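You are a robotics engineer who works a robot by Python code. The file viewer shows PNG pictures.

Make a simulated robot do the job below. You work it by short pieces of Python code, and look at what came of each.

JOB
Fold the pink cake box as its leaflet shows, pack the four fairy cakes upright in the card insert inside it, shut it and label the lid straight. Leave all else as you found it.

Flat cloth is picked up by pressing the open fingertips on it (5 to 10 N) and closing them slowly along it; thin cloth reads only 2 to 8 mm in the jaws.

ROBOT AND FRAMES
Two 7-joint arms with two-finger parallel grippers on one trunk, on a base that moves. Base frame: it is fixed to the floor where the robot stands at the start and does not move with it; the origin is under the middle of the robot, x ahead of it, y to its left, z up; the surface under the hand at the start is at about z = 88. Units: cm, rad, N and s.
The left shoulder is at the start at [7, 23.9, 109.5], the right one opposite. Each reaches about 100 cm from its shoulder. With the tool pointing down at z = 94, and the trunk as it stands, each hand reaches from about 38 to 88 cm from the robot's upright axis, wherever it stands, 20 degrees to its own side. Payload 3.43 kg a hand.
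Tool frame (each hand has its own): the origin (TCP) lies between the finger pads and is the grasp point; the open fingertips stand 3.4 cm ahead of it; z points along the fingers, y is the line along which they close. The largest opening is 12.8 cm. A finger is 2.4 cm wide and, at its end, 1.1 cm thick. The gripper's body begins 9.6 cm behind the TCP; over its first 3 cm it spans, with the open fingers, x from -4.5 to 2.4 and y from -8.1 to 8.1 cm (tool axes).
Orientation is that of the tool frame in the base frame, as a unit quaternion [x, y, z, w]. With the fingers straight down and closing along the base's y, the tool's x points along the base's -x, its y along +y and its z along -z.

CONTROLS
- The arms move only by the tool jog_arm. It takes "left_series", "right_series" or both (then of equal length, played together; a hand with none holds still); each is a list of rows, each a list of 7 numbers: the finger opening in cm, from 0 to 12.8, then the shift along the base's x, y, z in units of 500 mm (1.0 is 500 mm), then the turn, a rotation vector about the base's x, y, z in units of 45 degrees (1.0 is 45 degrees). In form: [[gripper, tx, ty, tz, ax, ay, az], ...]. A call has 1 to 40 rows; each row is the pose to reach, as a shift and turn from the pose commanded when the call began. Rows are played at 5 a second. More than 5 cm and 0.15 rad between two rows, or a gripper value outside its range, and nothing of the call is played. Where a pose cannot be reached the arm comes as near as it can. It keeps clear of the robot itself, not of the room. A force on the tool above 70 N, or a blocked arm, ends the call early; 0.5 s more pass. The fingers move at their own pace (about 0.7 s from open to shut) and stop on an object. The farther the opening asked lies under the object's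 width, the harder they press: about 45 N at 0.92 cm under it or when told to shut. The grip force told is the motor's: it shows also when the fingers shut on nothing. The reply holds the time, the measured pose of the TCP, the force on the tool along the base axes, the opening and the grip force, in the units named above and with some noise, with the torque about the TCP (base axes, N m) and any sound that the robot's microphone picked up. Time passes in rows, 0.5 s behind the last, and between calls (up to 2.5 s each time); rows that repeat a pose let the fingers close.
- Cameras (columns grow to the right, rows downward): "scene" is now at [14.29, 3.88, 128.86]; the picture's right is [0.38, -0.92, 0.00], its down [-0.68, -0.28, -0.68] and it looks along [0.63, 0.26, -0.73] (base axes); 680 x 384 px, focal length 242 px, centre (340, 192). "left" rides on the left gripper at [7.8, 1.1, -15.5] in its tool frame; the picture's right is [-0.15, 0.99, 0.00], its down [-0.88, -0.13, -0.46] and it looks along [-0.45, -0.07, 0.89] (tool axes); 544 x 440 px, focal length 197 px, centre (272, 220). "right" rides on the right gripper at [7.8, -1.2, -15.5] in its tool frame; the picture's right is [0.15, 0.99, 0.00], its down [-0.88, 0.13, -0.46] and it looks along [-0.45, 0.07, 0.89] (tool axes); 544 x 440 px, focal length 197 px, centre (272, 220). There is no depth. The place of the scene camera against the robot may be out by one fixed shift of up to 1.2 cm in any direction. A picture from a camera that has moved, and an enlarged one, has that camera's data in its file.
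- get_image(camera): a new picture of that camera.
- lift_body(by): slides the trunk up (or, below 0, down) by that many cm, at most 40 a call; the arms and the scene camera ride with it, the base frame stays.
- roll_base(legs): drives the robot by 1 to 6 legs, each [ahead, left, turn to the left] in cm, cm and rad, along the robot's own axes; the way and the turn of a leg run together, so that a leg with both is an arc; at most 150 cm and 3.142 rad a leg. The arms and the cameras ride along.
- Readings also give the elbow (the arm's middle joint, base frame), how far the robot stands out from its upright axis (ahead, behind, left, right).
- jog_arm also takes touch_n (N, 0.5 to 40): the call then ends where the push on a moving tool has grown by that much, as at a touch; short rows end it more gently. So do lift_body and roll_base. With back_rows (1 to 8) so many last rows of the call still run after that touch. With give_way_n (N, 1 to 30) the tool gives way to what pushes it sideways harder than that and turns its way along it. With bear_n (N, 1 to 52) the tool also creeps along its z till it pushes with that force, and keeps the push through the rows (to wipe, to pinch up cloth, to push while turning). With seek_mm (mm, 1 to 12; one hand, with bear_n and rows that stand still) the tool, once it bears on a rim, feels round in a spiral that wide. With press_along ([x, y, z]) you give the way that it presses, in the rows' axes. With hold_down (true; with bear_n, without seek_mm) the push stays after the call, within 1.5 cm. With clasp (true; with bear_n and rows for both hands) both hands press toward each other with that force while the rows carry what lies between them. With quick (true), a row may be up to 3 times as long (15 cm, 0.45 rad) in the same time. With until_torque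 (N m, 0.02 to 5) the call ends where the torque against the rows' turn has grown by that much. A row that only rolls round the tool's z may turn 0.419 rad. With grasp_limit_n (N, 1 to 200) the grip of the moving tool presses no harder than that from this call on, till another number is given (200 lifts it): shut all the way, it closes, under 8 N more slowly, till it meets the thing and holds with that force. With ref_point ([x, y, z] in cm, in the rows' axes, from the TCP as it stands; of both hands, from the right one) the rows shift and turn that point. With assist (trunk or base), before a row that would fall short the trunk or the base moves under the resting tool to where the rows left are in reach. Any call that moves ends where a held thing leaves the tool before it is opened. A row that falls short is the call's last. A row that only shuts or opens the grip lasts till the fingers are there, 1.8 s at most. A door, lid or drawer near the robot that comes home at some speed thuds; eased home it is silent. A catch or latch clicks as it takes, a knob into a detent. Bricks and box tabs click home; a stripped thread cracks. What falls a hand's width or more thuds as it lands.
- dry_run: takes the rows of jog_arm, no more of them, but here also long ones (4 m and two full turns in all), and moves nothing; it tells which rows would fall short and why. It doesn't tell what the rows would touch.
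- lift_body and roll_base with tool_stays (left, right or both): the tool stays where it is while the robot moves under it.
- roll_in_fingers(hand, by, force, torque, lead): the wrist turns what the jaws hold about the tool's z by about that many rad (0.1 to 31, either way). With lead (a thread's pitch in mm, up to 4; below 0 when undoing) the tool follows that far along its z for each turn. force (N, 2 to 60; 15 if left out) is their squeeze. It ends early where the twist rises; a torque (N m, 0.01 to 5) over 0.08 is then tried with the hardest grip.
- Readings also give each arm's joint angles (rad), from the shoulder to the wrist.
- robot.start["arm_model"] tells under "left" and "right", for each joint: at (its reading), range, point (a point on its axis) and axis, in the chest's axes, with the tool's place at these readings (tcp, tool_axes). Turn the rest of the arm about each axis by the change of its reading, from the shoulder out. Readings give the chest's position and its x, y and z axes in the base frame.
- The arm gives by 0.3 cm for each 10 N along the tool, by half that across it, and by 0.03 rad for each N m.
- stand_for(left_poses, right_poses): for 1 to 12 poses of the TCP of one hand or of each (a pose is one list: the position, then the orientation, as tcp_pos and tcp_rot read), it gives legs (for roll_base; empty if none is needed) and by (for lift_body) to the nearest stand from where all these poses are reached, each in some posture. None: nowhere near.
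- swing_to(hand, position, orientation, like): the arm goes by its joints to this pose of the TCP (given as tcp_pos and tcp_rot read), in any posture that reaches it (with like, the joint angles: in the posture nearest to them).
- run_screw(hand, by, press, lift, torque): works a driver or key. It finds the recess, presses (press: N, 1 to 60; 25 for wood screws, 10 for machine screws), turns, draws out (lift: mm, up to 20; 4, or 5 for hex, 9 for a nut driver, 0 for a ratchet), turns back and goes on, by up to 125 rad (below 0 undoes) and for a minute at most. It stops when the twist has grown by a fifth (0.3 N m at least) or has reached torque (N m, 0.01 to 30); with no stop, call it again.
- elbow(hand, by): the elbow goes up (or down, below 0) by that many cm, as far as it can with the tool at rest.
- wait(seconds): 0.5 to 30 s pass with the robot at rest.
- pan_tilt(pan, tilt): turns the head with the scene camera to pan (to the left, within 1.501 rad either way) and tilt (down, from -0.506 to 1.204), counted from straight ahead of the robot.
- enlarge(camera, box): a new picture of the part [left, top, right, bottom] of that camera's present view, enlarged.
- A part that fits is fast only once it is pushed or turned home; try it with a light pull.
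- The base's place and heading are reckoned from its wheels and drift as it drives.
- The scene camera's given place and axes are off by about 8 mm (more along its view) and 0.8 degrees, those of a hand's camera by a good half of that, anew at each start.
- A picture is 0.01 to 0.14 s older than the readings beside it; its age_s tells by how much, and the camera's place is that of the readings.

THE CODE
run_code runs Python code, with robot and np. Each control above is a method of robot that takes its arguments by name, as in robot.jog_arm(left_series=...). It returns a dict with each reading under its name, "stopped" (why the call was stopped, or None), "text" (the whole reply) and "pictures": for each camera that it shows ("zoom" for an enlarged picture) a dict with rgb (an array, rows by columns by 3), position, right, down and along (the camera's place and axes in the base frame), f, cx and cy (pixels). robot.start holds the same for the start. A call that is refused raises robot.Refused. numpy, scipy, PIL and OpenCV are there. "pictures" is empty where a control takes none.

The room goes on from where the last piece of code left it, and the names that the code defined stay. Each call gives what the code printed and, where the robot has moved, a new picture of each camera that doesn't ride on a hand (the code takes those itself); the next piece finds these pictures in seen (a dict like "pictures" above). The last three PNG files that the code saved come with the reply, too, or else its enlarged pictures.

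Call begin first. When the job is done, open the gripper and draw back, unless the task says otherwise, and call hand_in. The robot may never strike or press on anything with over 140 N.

Request:
begin()

```text
The code runs in /workdir/runs/start0.
time: 0.0
left_tcp_pos: [49.79, 45.0, 111.58]
left_tcp_rot: [0.0, 1.0, -0.001, -0.001]
left_wrist_force: [0.2, 0.1, -0.1]
left_moment: [-0.03, -0.03, -0.01]
left_opening: 12.83
left_grasp_force: 0.0
left_joint angles: [2.117, 1.154, -1.562, 1.777, -1.229, 2.012, -2.44]
left_elbow: [24.37, 61.73, 120.04]
right_tcp_pos: [44.11, 2.22, 105.8]
right_tcp_rot: [-0.001, 1.0, -0.001, -0.001]
right_wrist_force: [0.3, 0.0, 0.2]
right_moment: [-0.01, 0.0, 0.04]
right_opening: 12.79
right_grasp_force: 0.1
right_joint angles: [1.653, 0.154, -1.073, 1.937, -1.293, 2.009, -1.276]
right_elbow: [49.41, -27.54, 114.41]
trunk travel left (down, up): [-57.5, 36.5]
robot x, y, heading: [0.18, -0.02, 0.002]
stands out: [57.0, 29.9, 69.3, 35.1]
chest position: [0.43, 0.24, 109.32]
chest axes: [[1.0, 0.0, -0.0037], [0.0, 1.0, -0.0018], [0.0037, 0.0018, 1.0]]
head pan, tilt: [0.391, 0.815]
at 0 s; pictures: scene
```

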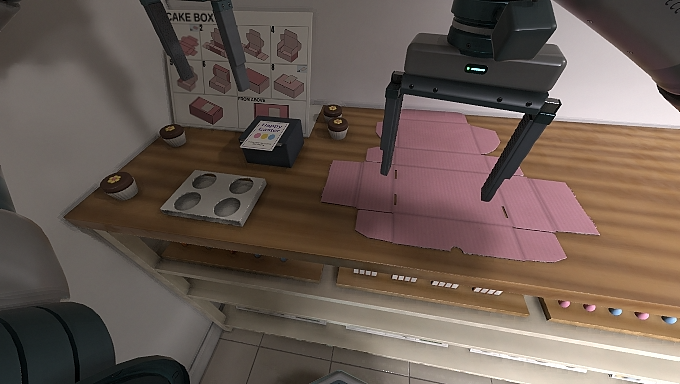

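```python
import numpy as np, cv2, os
from PIL import Image
print(robot.start.keys())
print(robot.start['arm_model'])
def save(p,name,scale=1):
    im=Image.fromarray(p['rgb'].astype(np.uint8))
    if scale!=1: im=im.resize((int(im.width*scale),int(im.height*scale)),Image.LANCZOS)
    im.save(name+'.png')
r=robot.get_image(camera='left'); print(r['text']); L0=r['pictures']['left']; save(L0,'l',2)
r=robot.get_image(camera='right'); R0=r['pictures']['right']; save(R0,'r',2)
r=robot.enlarge(camera='scene',box=[150,0,330,140]); save(r['pictures']['zoom'],'z')
print({k:v for k,v in r['pictures']['zoom'].items() if k!='rgb'})
```

```text
dict_keys(['stopped', 'text', 'time', 'left_tcp_pos', 'left_tcp_rot', 'left_wrist_force', 'left_moment', 'left_opening', 'left_grasp_force', 'left_joint angles', 'left_elbow', 'right_tcp_pos', 'right_tcp_rot', 'right_wrist_force', 'right_moment', 'right_opening', 'right_grasp_force', 'right_joint angles', 'right_elbow', 'trunk travel left (down, up)', 'robot x, y, heading', 'stands out', 'chest position', 'chest axes', 'head pan, tilt', 'pictures', 'arm_model'])
{'left': {'at': [2.11778, 1.15296, -1.56294, 1.77622, -1.22889, 2.01254, -2.4398], 'range': [[-1.15192, 2.96706], [-0.40143, 2.56563], [-2.56563, 2.56563], [0.03491, 2.51327], [-2.86234, 2.86234], [-2.00713, 2.00713], [-3.00197, 3.00197]], 'point': [[6.59, 16.13, 0.09], [6.59, 23.74, 0.1], [11.04, 35.49, 2.86], [23.93, 61.55, 10.85], [32.96, 57.91, 16.5], [48.71, 44.53, 26.35], [48.74, 44.54, 20.85]], 'axis': [[0.0, -1.0, -0.0018], [-0.5233, -0.0016, 0.8521], [-0.3458, -0.9136, -0.2141], [0.5294, -0.0016, -0.8483], [-0.6878, 0.5845, -0.4304], [0.6453, 0.7639, 0.0061], [-0.0064, -0.0026, 1.0]], 'slides': [False, False, False, False, False, False, False], 'tcp': [48.86, 44.59, 2.75], 'tool_axes':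 [[-1.0, -0.0004, -0.0064], [-0.0004, 1.0, 0.0026], [0.0064, 0.0026, -1.0]]}, 'right': {'at': [1.653, 0.15307, -1.07408, 1.93749, -1.29416, 2.00922, -1.27496], 'range': [[-1.15192, 2.96706], [-0.40143, 2.56563], [-2.56563, 2.56563], [0.03491, 2.51327], [-2.86234, 2.86234], [-2.00713, 2.00713], [-3.00197, 3.00197]], 'point': [[6.59, -16.53, 0.03], [6.59, -24.14, 0.02], [19.25, -26.11, 1.1], [49.08, -27.85, 5.23], [49.31, -17.98, 10.64], [43.21, 1.82, 20.37], [43.25, 1.83, 14.87]], 'axis': [[0.0, -1.0, -0.0018], [0.0859, 0.0018, -0.9963], [0.9847, -0.1526, 0.0846], [-0.1479, -0.4725, 0.8688], [-0.2665, 0.865, 0.4251], [-0.9566, -0.2913, -0.0069], [0.0064, 0.0026, -1.0]], 'slides': [False, False, False, False, False, False, False], 'tcp': [43.37, 1.88, -3.23], 'tool_axes': [[-1.0, 0.0001, -0.0064], [0.0001, 1.0, 0.0026], [0.0064, 0.0026, -1.0]]}}
taken
{'position': array([ 14.29,   3.88, 128.86]), 'right': array([ 3.816e-01, -9.243e-01,  3.000e-04]), 'down': array([-0.6751, -0.2789, -0.683 ]), 'along': array([ 0.6314,  0.2604, -0.7304]), 'f': 664.1, 'cx': 614.3, 'cy': 526.6, 'age_s': 0.052}
at 0 s; pictures: l.png, r.png, z.png
```

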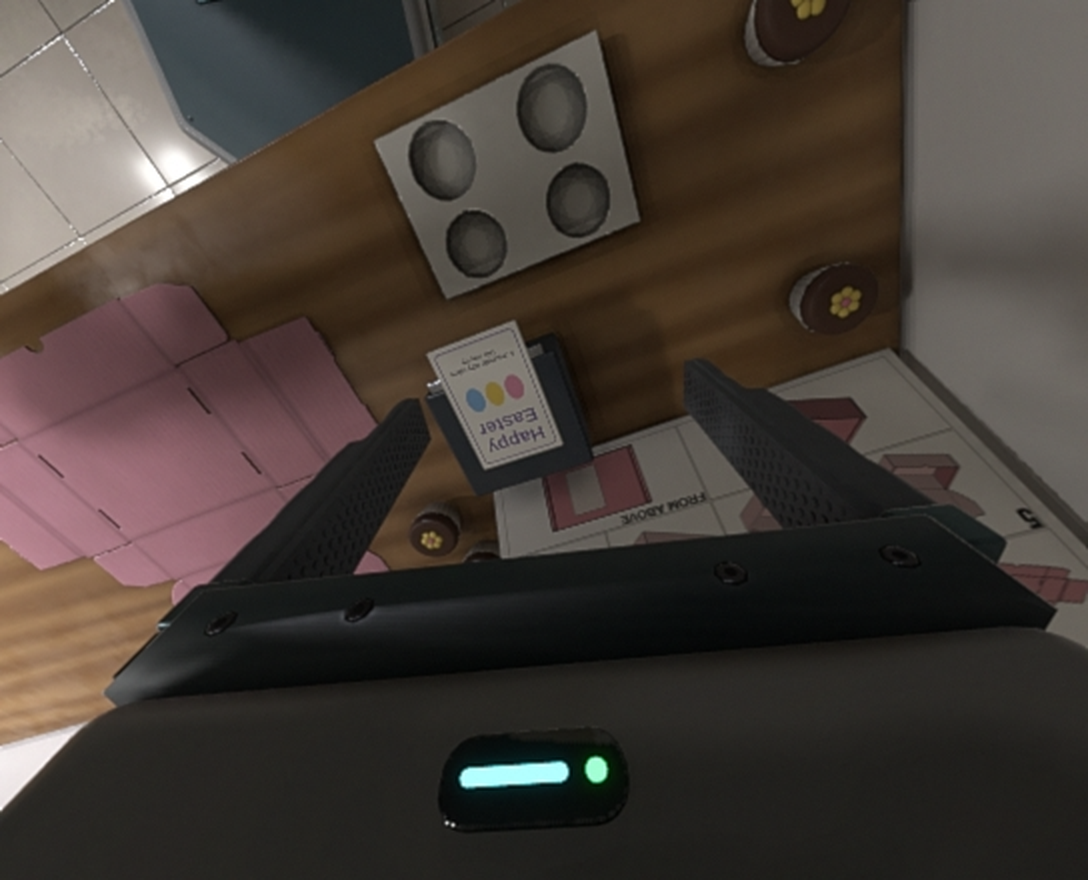

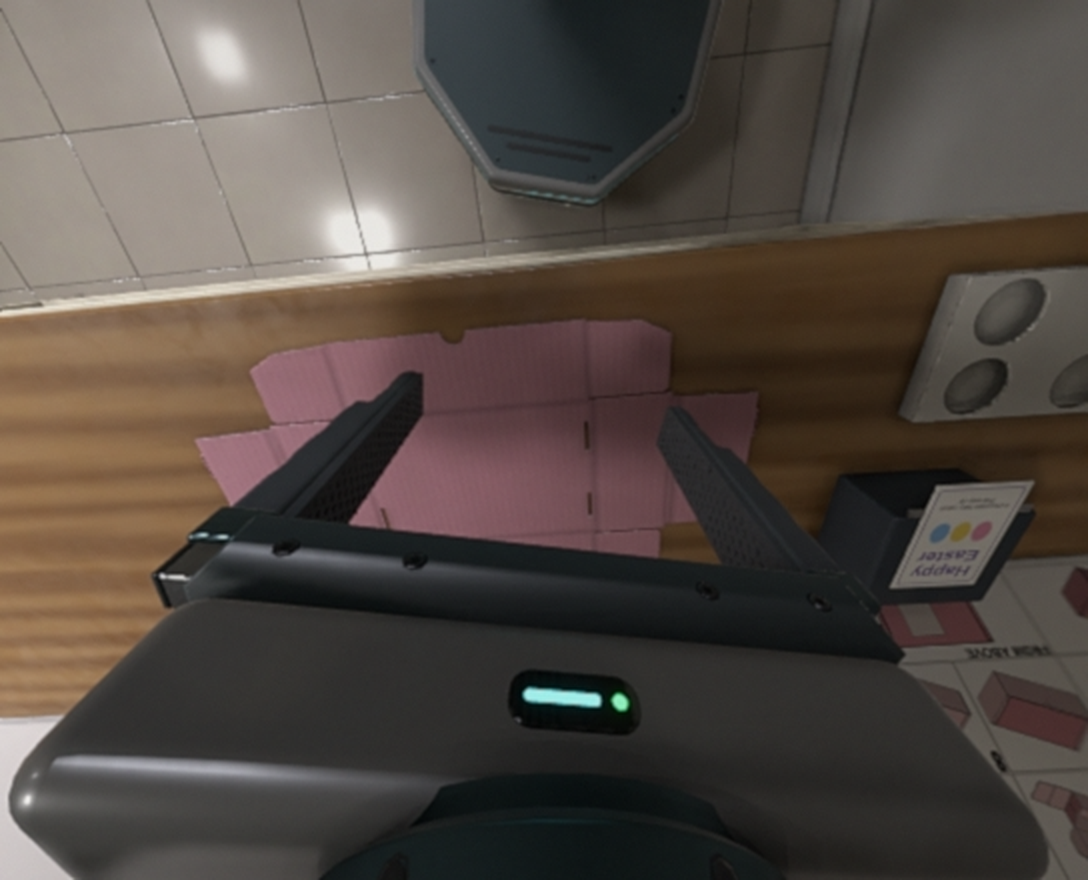

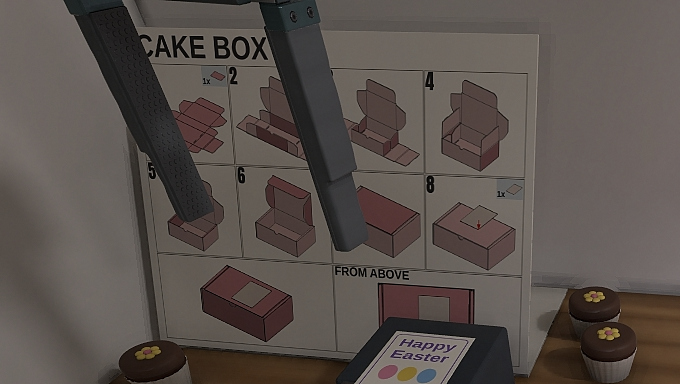

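```python
from scipy.spatial.transform import Rotation as Rot, Slerp
import time
S={'last':robot.start}
cmd={}
for h in ('left','right'):
    cmd[h]=dict(p=np.array(robot.start[h+'_tcp_pos'],float),R=Rot.from_quat(robot.start[h+'_tcp_rot']),g=12.8)
RD=Rot.from_quat([0,1,0,0])
def upd(r):
    S['last']=r
    return r
def pose(h):
    r=S['last']; return np.array(r[h+'_tcp_pos'],float),Rot.from_quat(r[h+'_tcp_rot'])
def brief(r,hs=('left','right')):
    for h in hs:
        if h+'_tcp_pos' in r:
            R=Rot.from_quat(r[h+'_tcp_rot']).as_matrix()
            print(h,'p',np.round(r[h+'_tcp_pos'],2),'y',np.round(R[:,1],3),'z',np.round(R[:,2],3),'F',r[h+'_wrist_force'],'M',r.get(h+'_moment'),'op',r[h+'_opening'],'gf',r[h+'_grasp_force'])
    if r.get('stopped'): print('STOPPED:',r['stopped'])
    for l in r['text'].split('\n'):
        k=l.split(':')[0]
        if k not in r or 'sound' in l or 'heard' in l: print('  >',l)
def ray(p,u,v):
    d=p['along']+p['right']*(u-p['cx'])/p['f']+p['down']*(v-p['cy'])/p['f']
    return np.array(p['position'],float),d/np.linalg.norm(d)
def bp(p,u,v,z=88.0):
    o,d=ray(p,u,v); return o+d*(z-o[2])/d[2]
def proj(p,X):
    d=np.array(X,float)-p['position']
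    w=d@p['along']
    return np.stack([p['cx']+p['f']*(d@p['right'])/w,p['cy']+p['f']*(d@p['down'])/w],-1)
def tri(obs):
    A=np.zeros((3,3));b=np.zeros(3)
    for p,u,v in obs:
        o,d=ray(p,u,v);M=np.eye(3)-np.outer(d,d);A+=M;b+=M@o
    X=np.linalg.solve(A,b)
    return X,[np.round(proj(p,X)-[u,v],1) for p,u,v in obs]
def img(c):
    return robot.get_image(camera=c)['pictures'][c]
def zoom(c,box):
    return robot.enlarge(camera=c,box=[int(b) for b in box])['pictures']['zoom']
rows=[[12.8,-0.1*i/8*0,0.0,0.36*i/8,0,0,0] for i in range(1,9)]
rowsR=[[12.8,0,-0.5*i/8,0.36*i/8,0,0,0] for i in range(1,9)]
r=upd(robot.jog_arm(left_series=rows,right_series=rowsR)); print(r['text']); 
z=zoom('scene',[150,0,330,140]); save(z,'z',2)
```

```text
time: 3.1
left_tcp_pos: [49.45, 44.76, 129.76]
left_tcp_rot: [0.0, 1.0, -0.001, -0.001]
left_wrist_force: [0.4, -0.1, -0.3]
left_moment: [0.03, -0.01, 0.0]
left_opening: 12.83
left_grasp_force: 0.0
left_joint angles: [2.751, 0.822, -2.248, 1.333, -0.923, 2.012, -2.752]
left_elbow: [20.63, 53.53, 137.46]
right_tcp_pos: [44.0, -22.84, 123.86]
right_tcp_rot: [-0.001, 1.0, -0.001, -0.001]
right_wrist_force: [-0.3, -0.3, 0.7]
right_moment: [0.0, 0.01, 0.02]
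right_opening: 12.79
right_grasp_force: 0.1
right_joint angles: [2.457, 0.745, -1.684, 1.812, -0.808, 1.876, -1.991]
right_elbow: [28.47, -50.65, 135.58]
left joints allow a turn about the tool's z of: [0.175, -5.76]
right joints allow a turn about the tool's z of: [5.411, -1.047]
trunk travel left (down, up): [-57.5, 36.5]
robot x, y, heading: [0.18, -0.02, 0.002]
stands out: [55.0, 29.9, 62.0, 58.0]
chest position: [0.34, 0.07, 109.58]
chest axes: [[1.0, 0.0, -0.003], [0.0, 1.0, -0.0004], [0.003, 0.0004, 1.0]]
head pan, tilt: [0.391, 0.815]
at 3 s; pictures: scene, z.png
```

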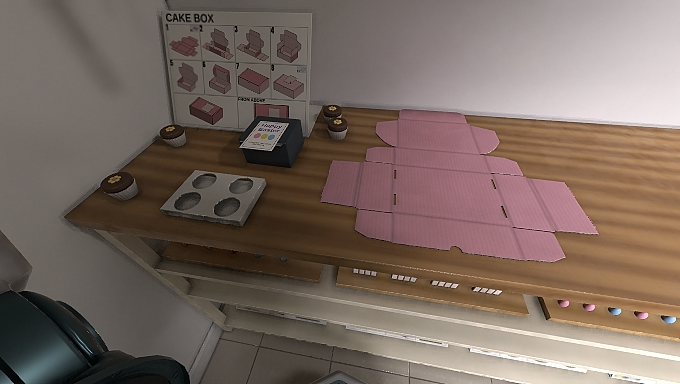

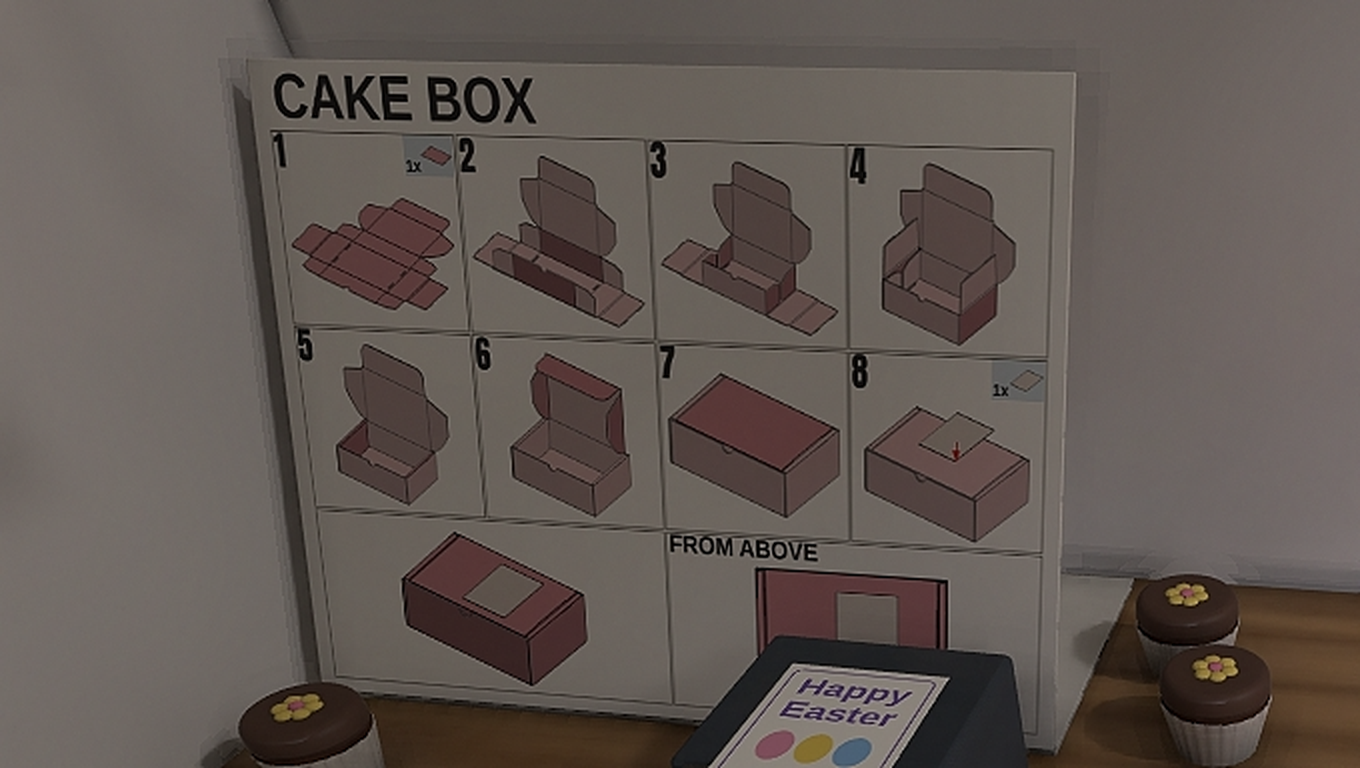

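```python
def bright(p,name,scale=2,g=1.8):
    a=np.clip(p['rgb'].astype(float)*g,0,255).astype(np.uint8)
    Image.fromarray(a).resize((int(a.shape[1]*scale),int(a.shape[0]*scale)),Image.LANCZOS).save(name+'.png')
bright(zoom('scene',[160,20,245,68]),'z1')
bright(zoom('scene',[230,20,315,68]),'z2')
bright(zoom('scene',[165,55,265,105]),'z3')
```

```text
at 3 s; pictures: z1.png, z2.png, z3.png
```

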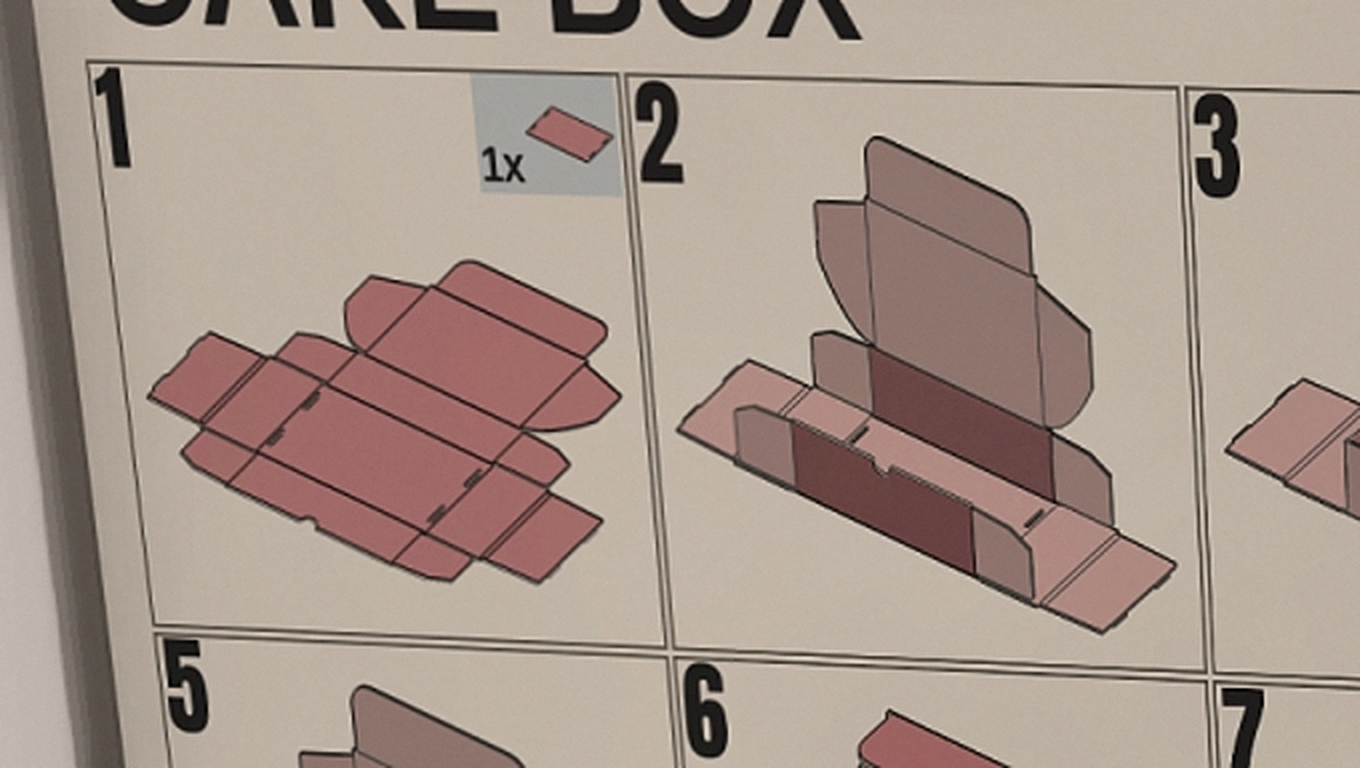

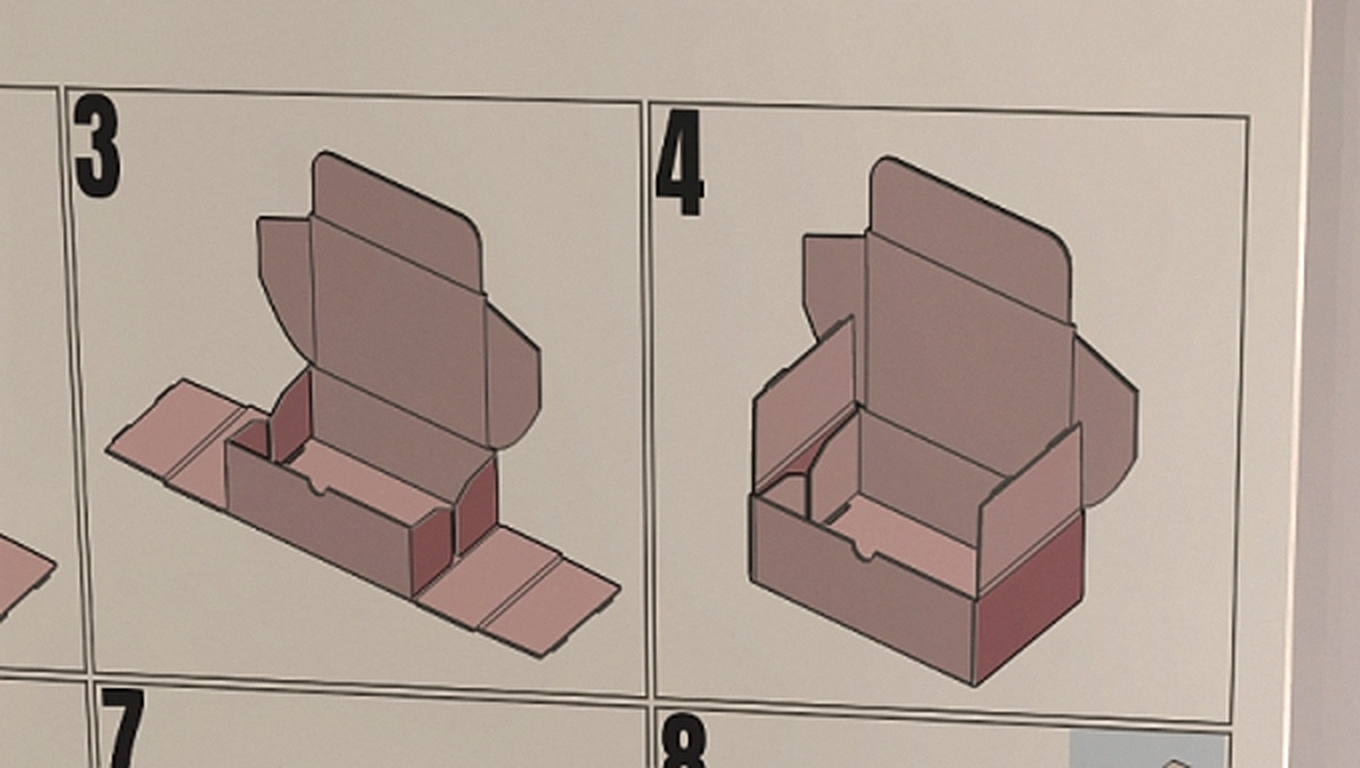

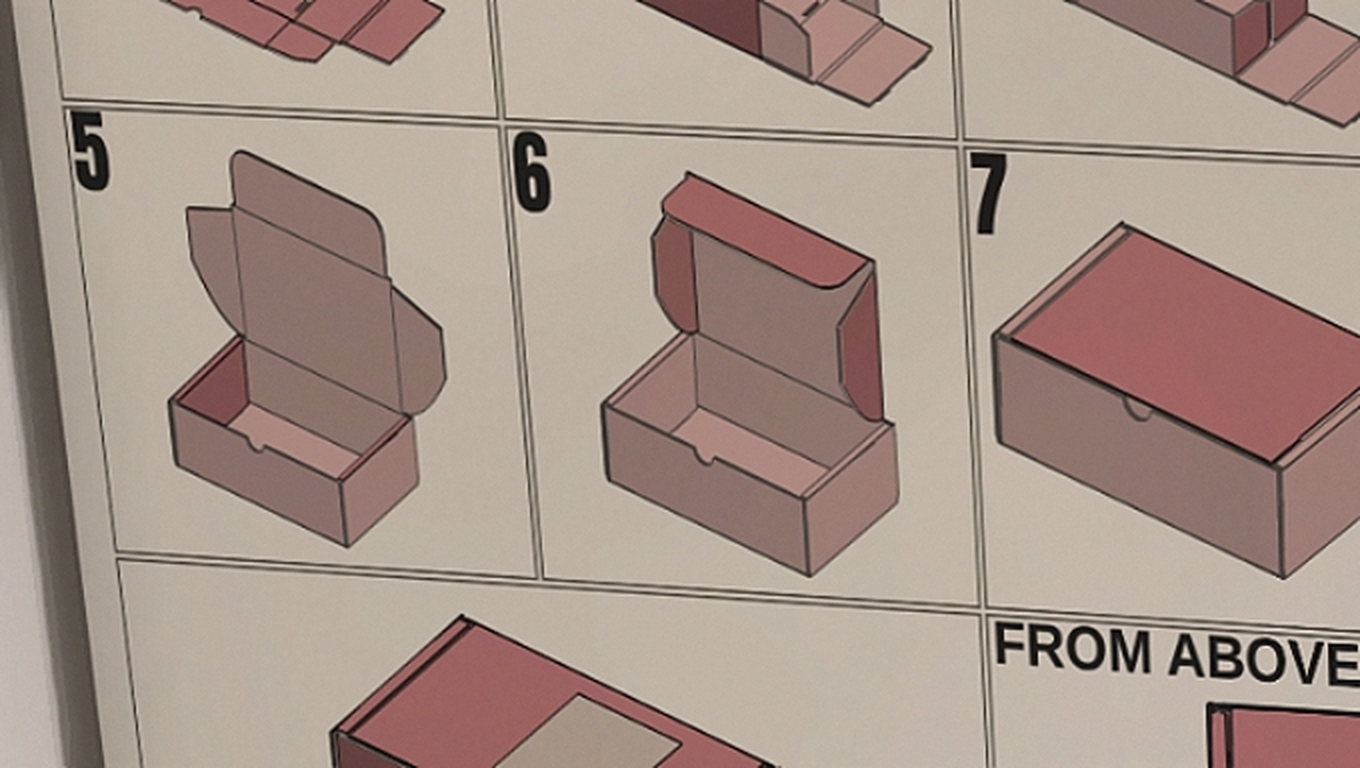

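```python
Zb=zoom('scene',[310,100,610,270]); bright(Zb,'z1',2,1.2)
Zi=zoom('scene',[80,95,360,240]); bright(Zi,'z2',2,1.5)
bright(zoom('scene',[230,55,320,125]),'z3')
```

```text
at 3 s; pictures: z1.png, z2.png, z3.png
```

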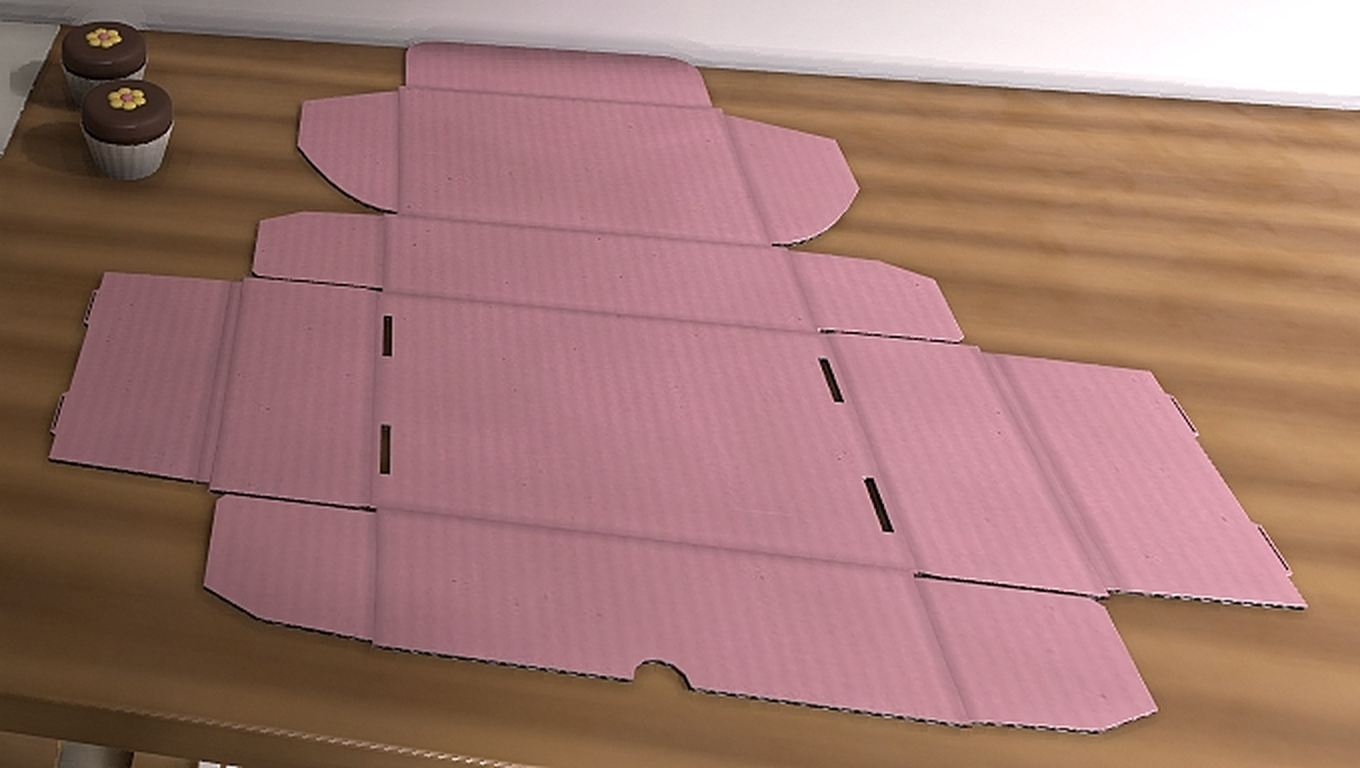

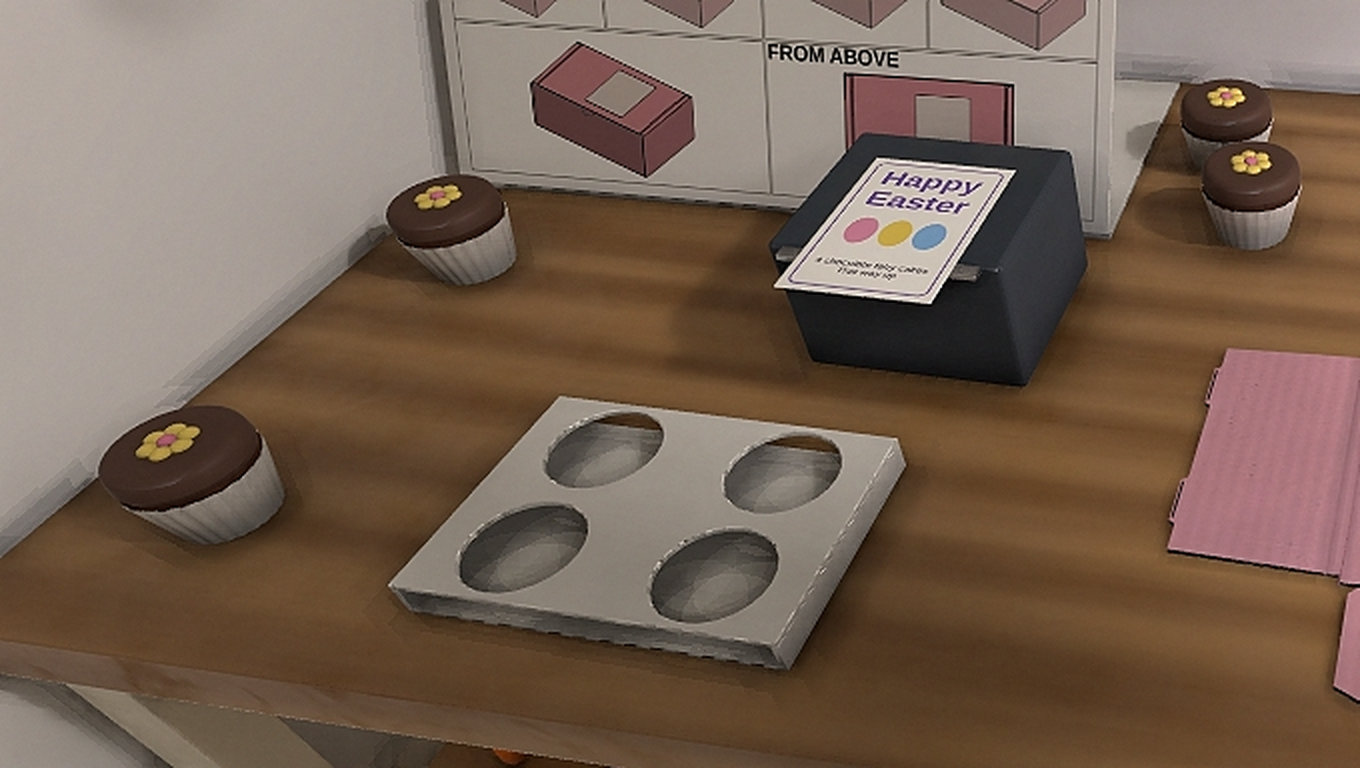

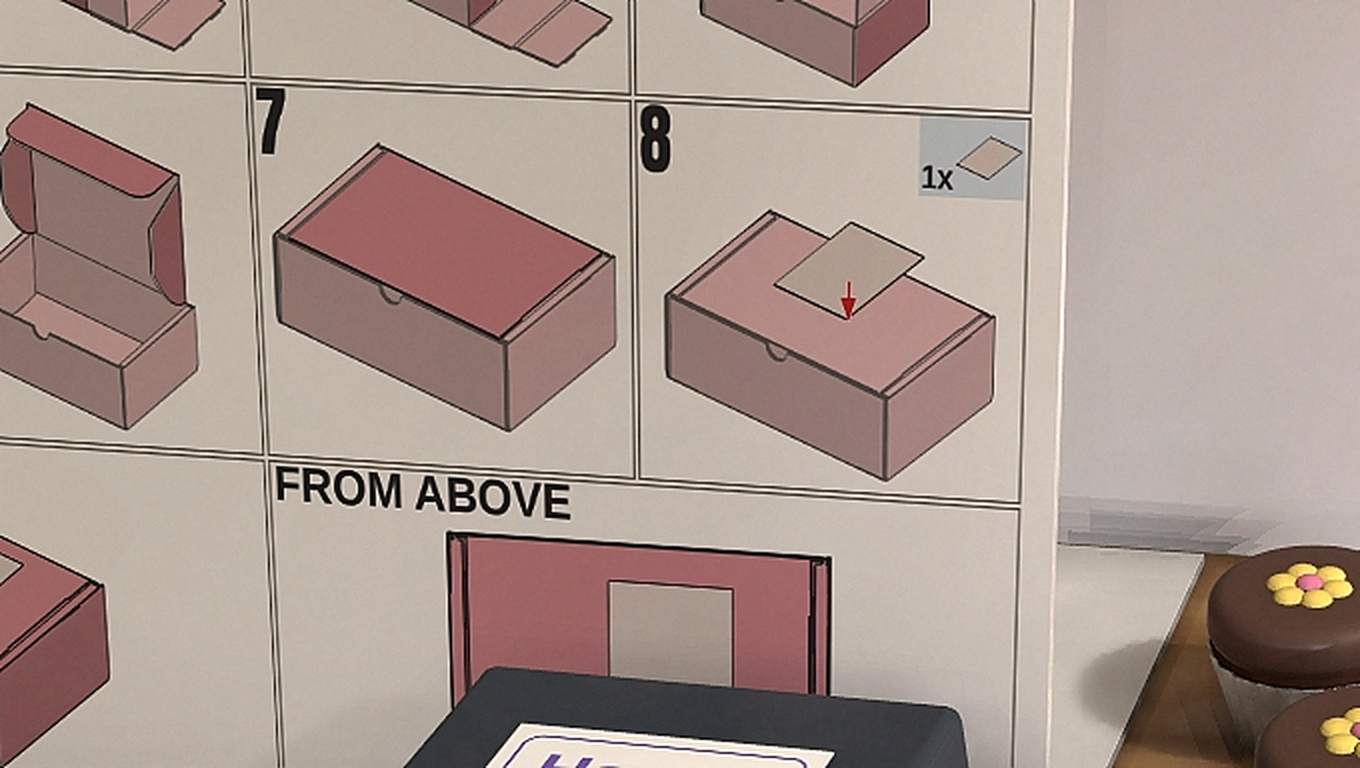

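```python
def ortho(p,x0,x1,y0,y1,z=88.0,s=14,name=None,grid=5,g=1.0):
    # up = +x, left = +y
    H=int((x1-x0)*s);W=int((y1-y0)*s)
    xs=x1-(np.arange(H)+.5)/s; ys=y1-(np.arange(W)+.5)/s
    X=np.stack(list(np.meshgrid(xs,ys,indexing='ij'))+[np.full((H,W),z)],-1)
    uv=proj(p,X).astype(np.float32)-0.5
    o=cv2.remap(np.clip(p['rgb'].astype(float)*g,0,255).astype(np.uint8),uv[...,0],uv[...,1],cv2.INTER_CUBIC)
    o=o.copy()
    if grid:
        for x in np.arange(np.ceil(x0/grid)*grid,x1,grid):
            v=int((x1-x)*s); ov=o.copy(); cv2.line(ov,(0,v),(W,v),(0,255,255),1); o=cv2.addWeighted(o,.7,ov,.3,0); cv2.putText(o,'%g'%x,(2,v-2),0,0.45,(255,255,0),1)
        for y in np.arange(np.ceil(y0/grid)*grid,y1,grid):
            u=int((y1-y)*s); ov=o.copy(); cv2.line(ov,(u,0),(u,H),(0,255,255),1); o=cv2.addWeighted(o,.7,ov,.3,0); cv2.putText(o,'%g'%y,(u+2,12),0,0.45,(255,255,0),1)
    if name: Image.fromarray(o).save(name+'.png')
    return o
sc=img('scene')
ortho(sc,25,95,-45,75,name='o1',s=11,g=1.3)
ortho(Zb,28,92,-35,35,name='o2',s=16);
pts={'flbase':(376,510),'frbase':(915,572),'blbase':(383,291),'brbase':(830,333),'fl_top':(373,644),'fr_top':(972,725),'lidbl':(398,214),'lidbr':(775,247),'lidfl':(400,88),'lidfr':(722,110),'tuckl':(408,44),'Ltipf':(50,460),'Ltipb':(104,273),'Rtipf':(1305,604),'Rtipb':(1151,372)}
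for k,(u,v) in pts.items(): print(k,np.round(bp(Zb,u/2,v/2,88.2),2))
```

```text
flbase [48.1   5.56 88.2 ]
frbase [ 53.86 -17.7   88.2 ]
blbase [63.81  9.06 88.2 ]
brbase [ 69.67 -14.46  88.2 ]
fl_top [40.94  3.92 88.2 ]
fr_top [ 46.47 -19.32  88.2 ]
lidbl [71.32  9.95 88.2 ]
lidbr [ 76.66 -11.57  88.2 ]
lidfl [85.98 13.25 88.2 ]
lidfr [91.58 -7.98 88.2 ]
tuckl [92.4  14.14 88.2 ]
Ltipf [45.05 21.14 88.2 ]
Ltipb [59.21 24.44 88.2 ]
Rtipf [ 58.5 -33.4  88.2]
Rtipb [ 72.82 -30.11  88.2 ]
at 3 s; pictures: o1.png, o2.png
```

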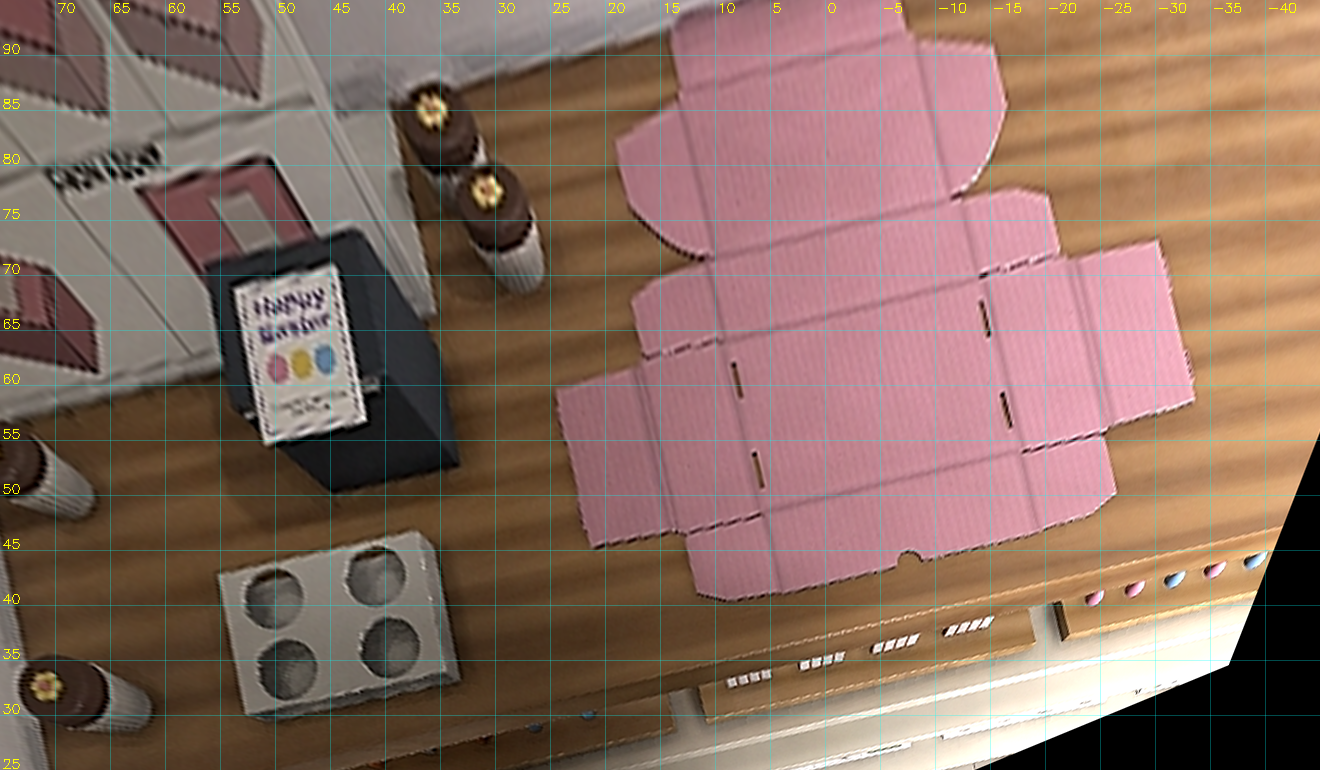

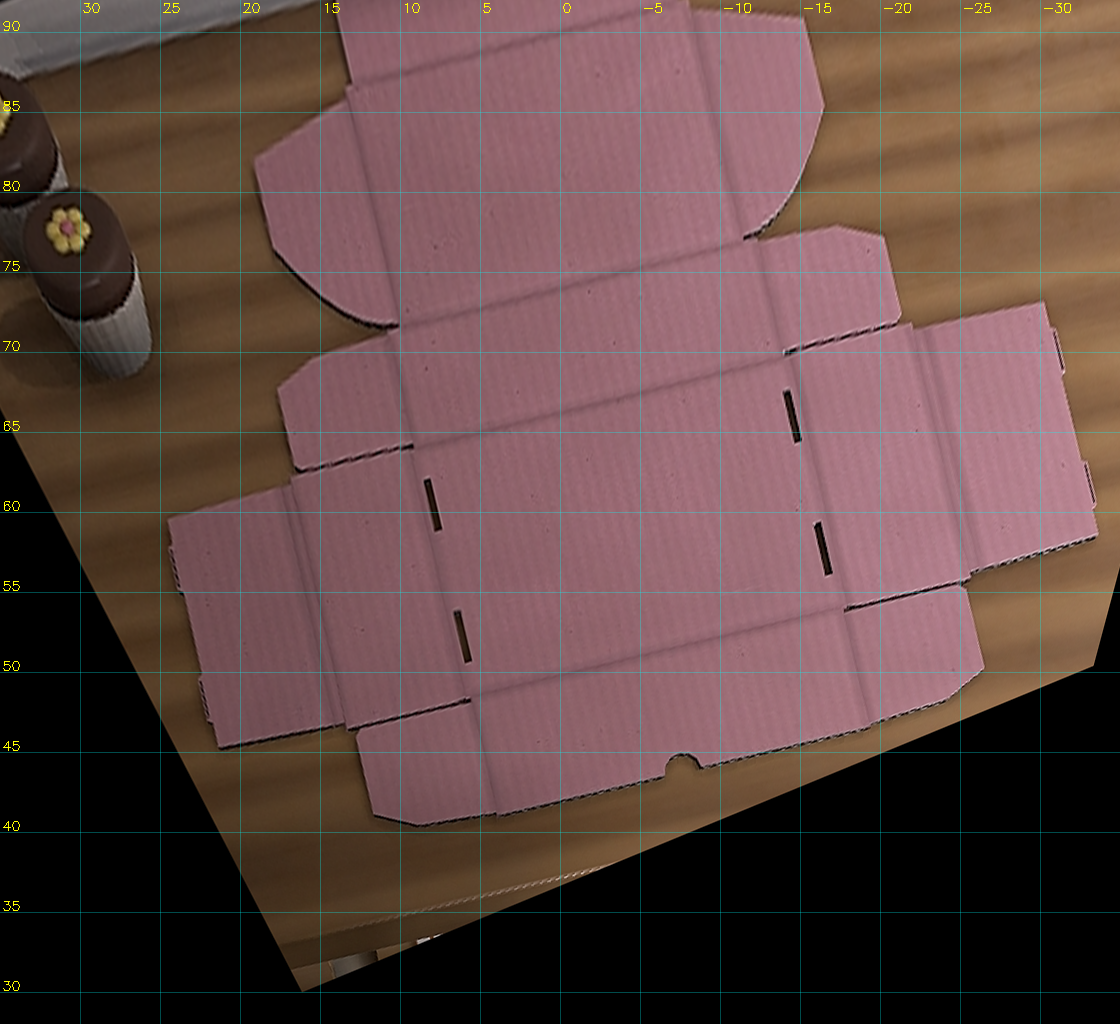

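```python
R1=img('right'); save(R1,'r',2)
L1=img('left'); save(L1,'l',2)
for (u,v) in [(495,188),(598,200),(420,70),(692,120)]:
    print([np.round(tri([(R0,u/2,v/2),(R0,u/2+0.01,v/2)])[0],0) for _ in []], [np.round(bp(R0,u/2,v/2,z),1) for z in (10,20,30)])
print(bp(R0,0,310/2,88),bp(R0,540,215/2,88))
```

```text
[] [array([ 27.2, -12.2,  10. ]), array([ 28., -11.,  20.]), array([28.8, -9.8, 30. ])]
[] [array([26. , 12.7, 10. ]), array([26.9, 11.7, 20. ]), array([27.8, 10.6, 30. ])]
[] [array([  8.1, -30.1,  10. ]), array([ 10.7, -27.3,  20. ]), array([ 13.2, -24.5,  30. ])]
[] [array([ 7.8, 30.4, 10. ]), array([10.4, 27.8, 20. ]), array([12.9, 25.1, 30. ])]
[ 47.86826404 -42.10531567  88.        ] [28.92211517 39.90889016 88.        ]
at 3 s; pictures: r.png, l.png
```

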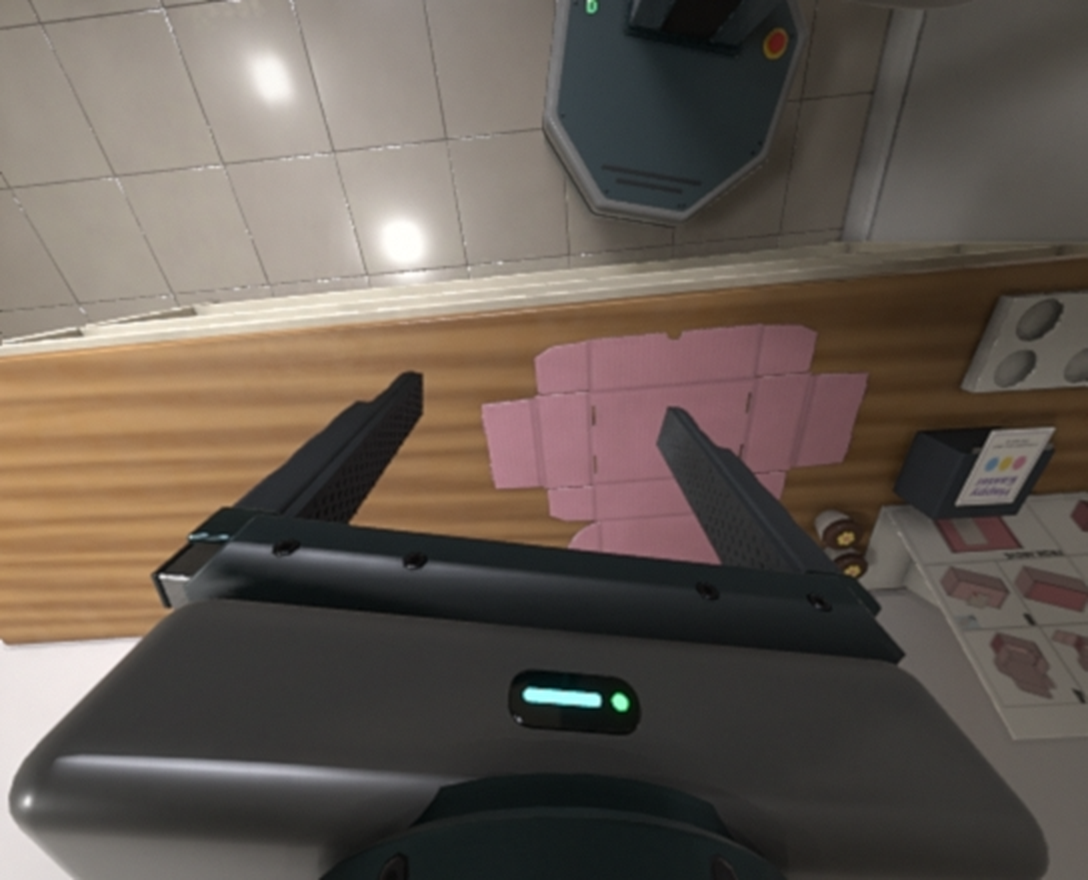

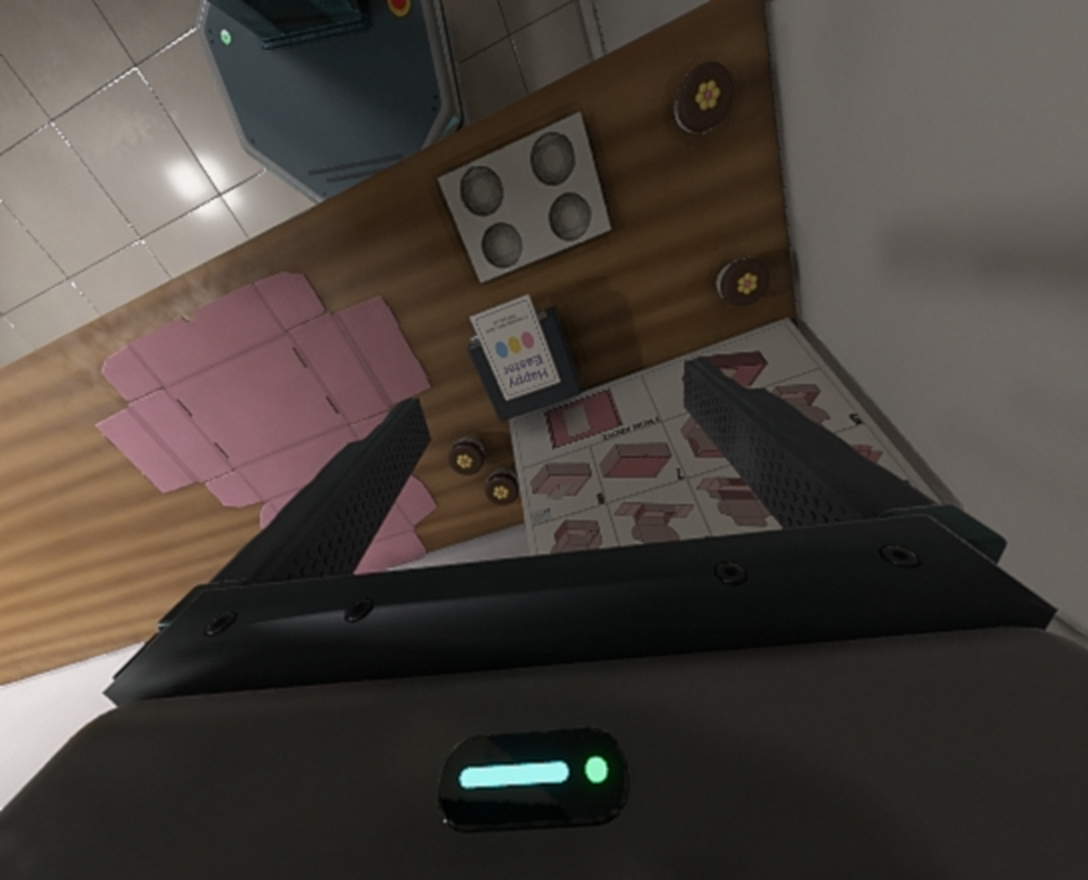

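```python
Zl=zoom('left',[255,180,335,245]); bright(Zl,'z1',2,2.0)
r=upd(robot.roll_base(legs=[[3.8,-17.6,0],[0,0,0.238]])); print(r['text'])
r=upd(robot.pan_tilt(pan=0,tilt=0.8)); 
```

```text
time: 5.6
left_tcp_pos: [41.74, 36.75, 129.81]
left_tcp_rot: [-0.116, 0.993, -0.001, 0.0]
left_wrist_force: [0.1, 0.0, 0.2]
left_moment: [0.02, 0.05, 0.0]
left_opening: 12.83
left_grasp_force: 0.1
left_joint angles: [2.751, 0.822, -2.248, 1.335, -0.923, 2.012, -2.751]
left_elbow: [11.78, 38.93, 137.41]
right_tcp_pos: [51.92, -30.25, 123.85]
right_tcp_rot: [-0.115, 0.993, -0.001, -0.001]
right_wrist_force: [0.1, -0.4, 0.1]
right_moment: [0.01, 0.02, 0.03]
right_opening: 12.79
right_grasp_force: 0.1
right_joint angles: [2.457, 0.745, -1.686, 1.812, -0.808, 1.878, -1.991]
right_elbow: [43.41, -60.49, 135.44]
trunk travel left (down, up): [-57.5, 36.5]
robot x, y, heading: [3.87, -17.86, 0.234]
stands out: [55.0, 29.9, 61.9, 58.1]
chest position: [4.25, -17.94, 109.48]
chest axes: [[0.9732, 0.2299, -0.0032], [-0.2299, 0.9732, 0.0004], [0.0032, 0.0004, 1.0]]
head pan, tilt: [0.391, 0.815]
at 7 s; pictures: scene, z1.png
```

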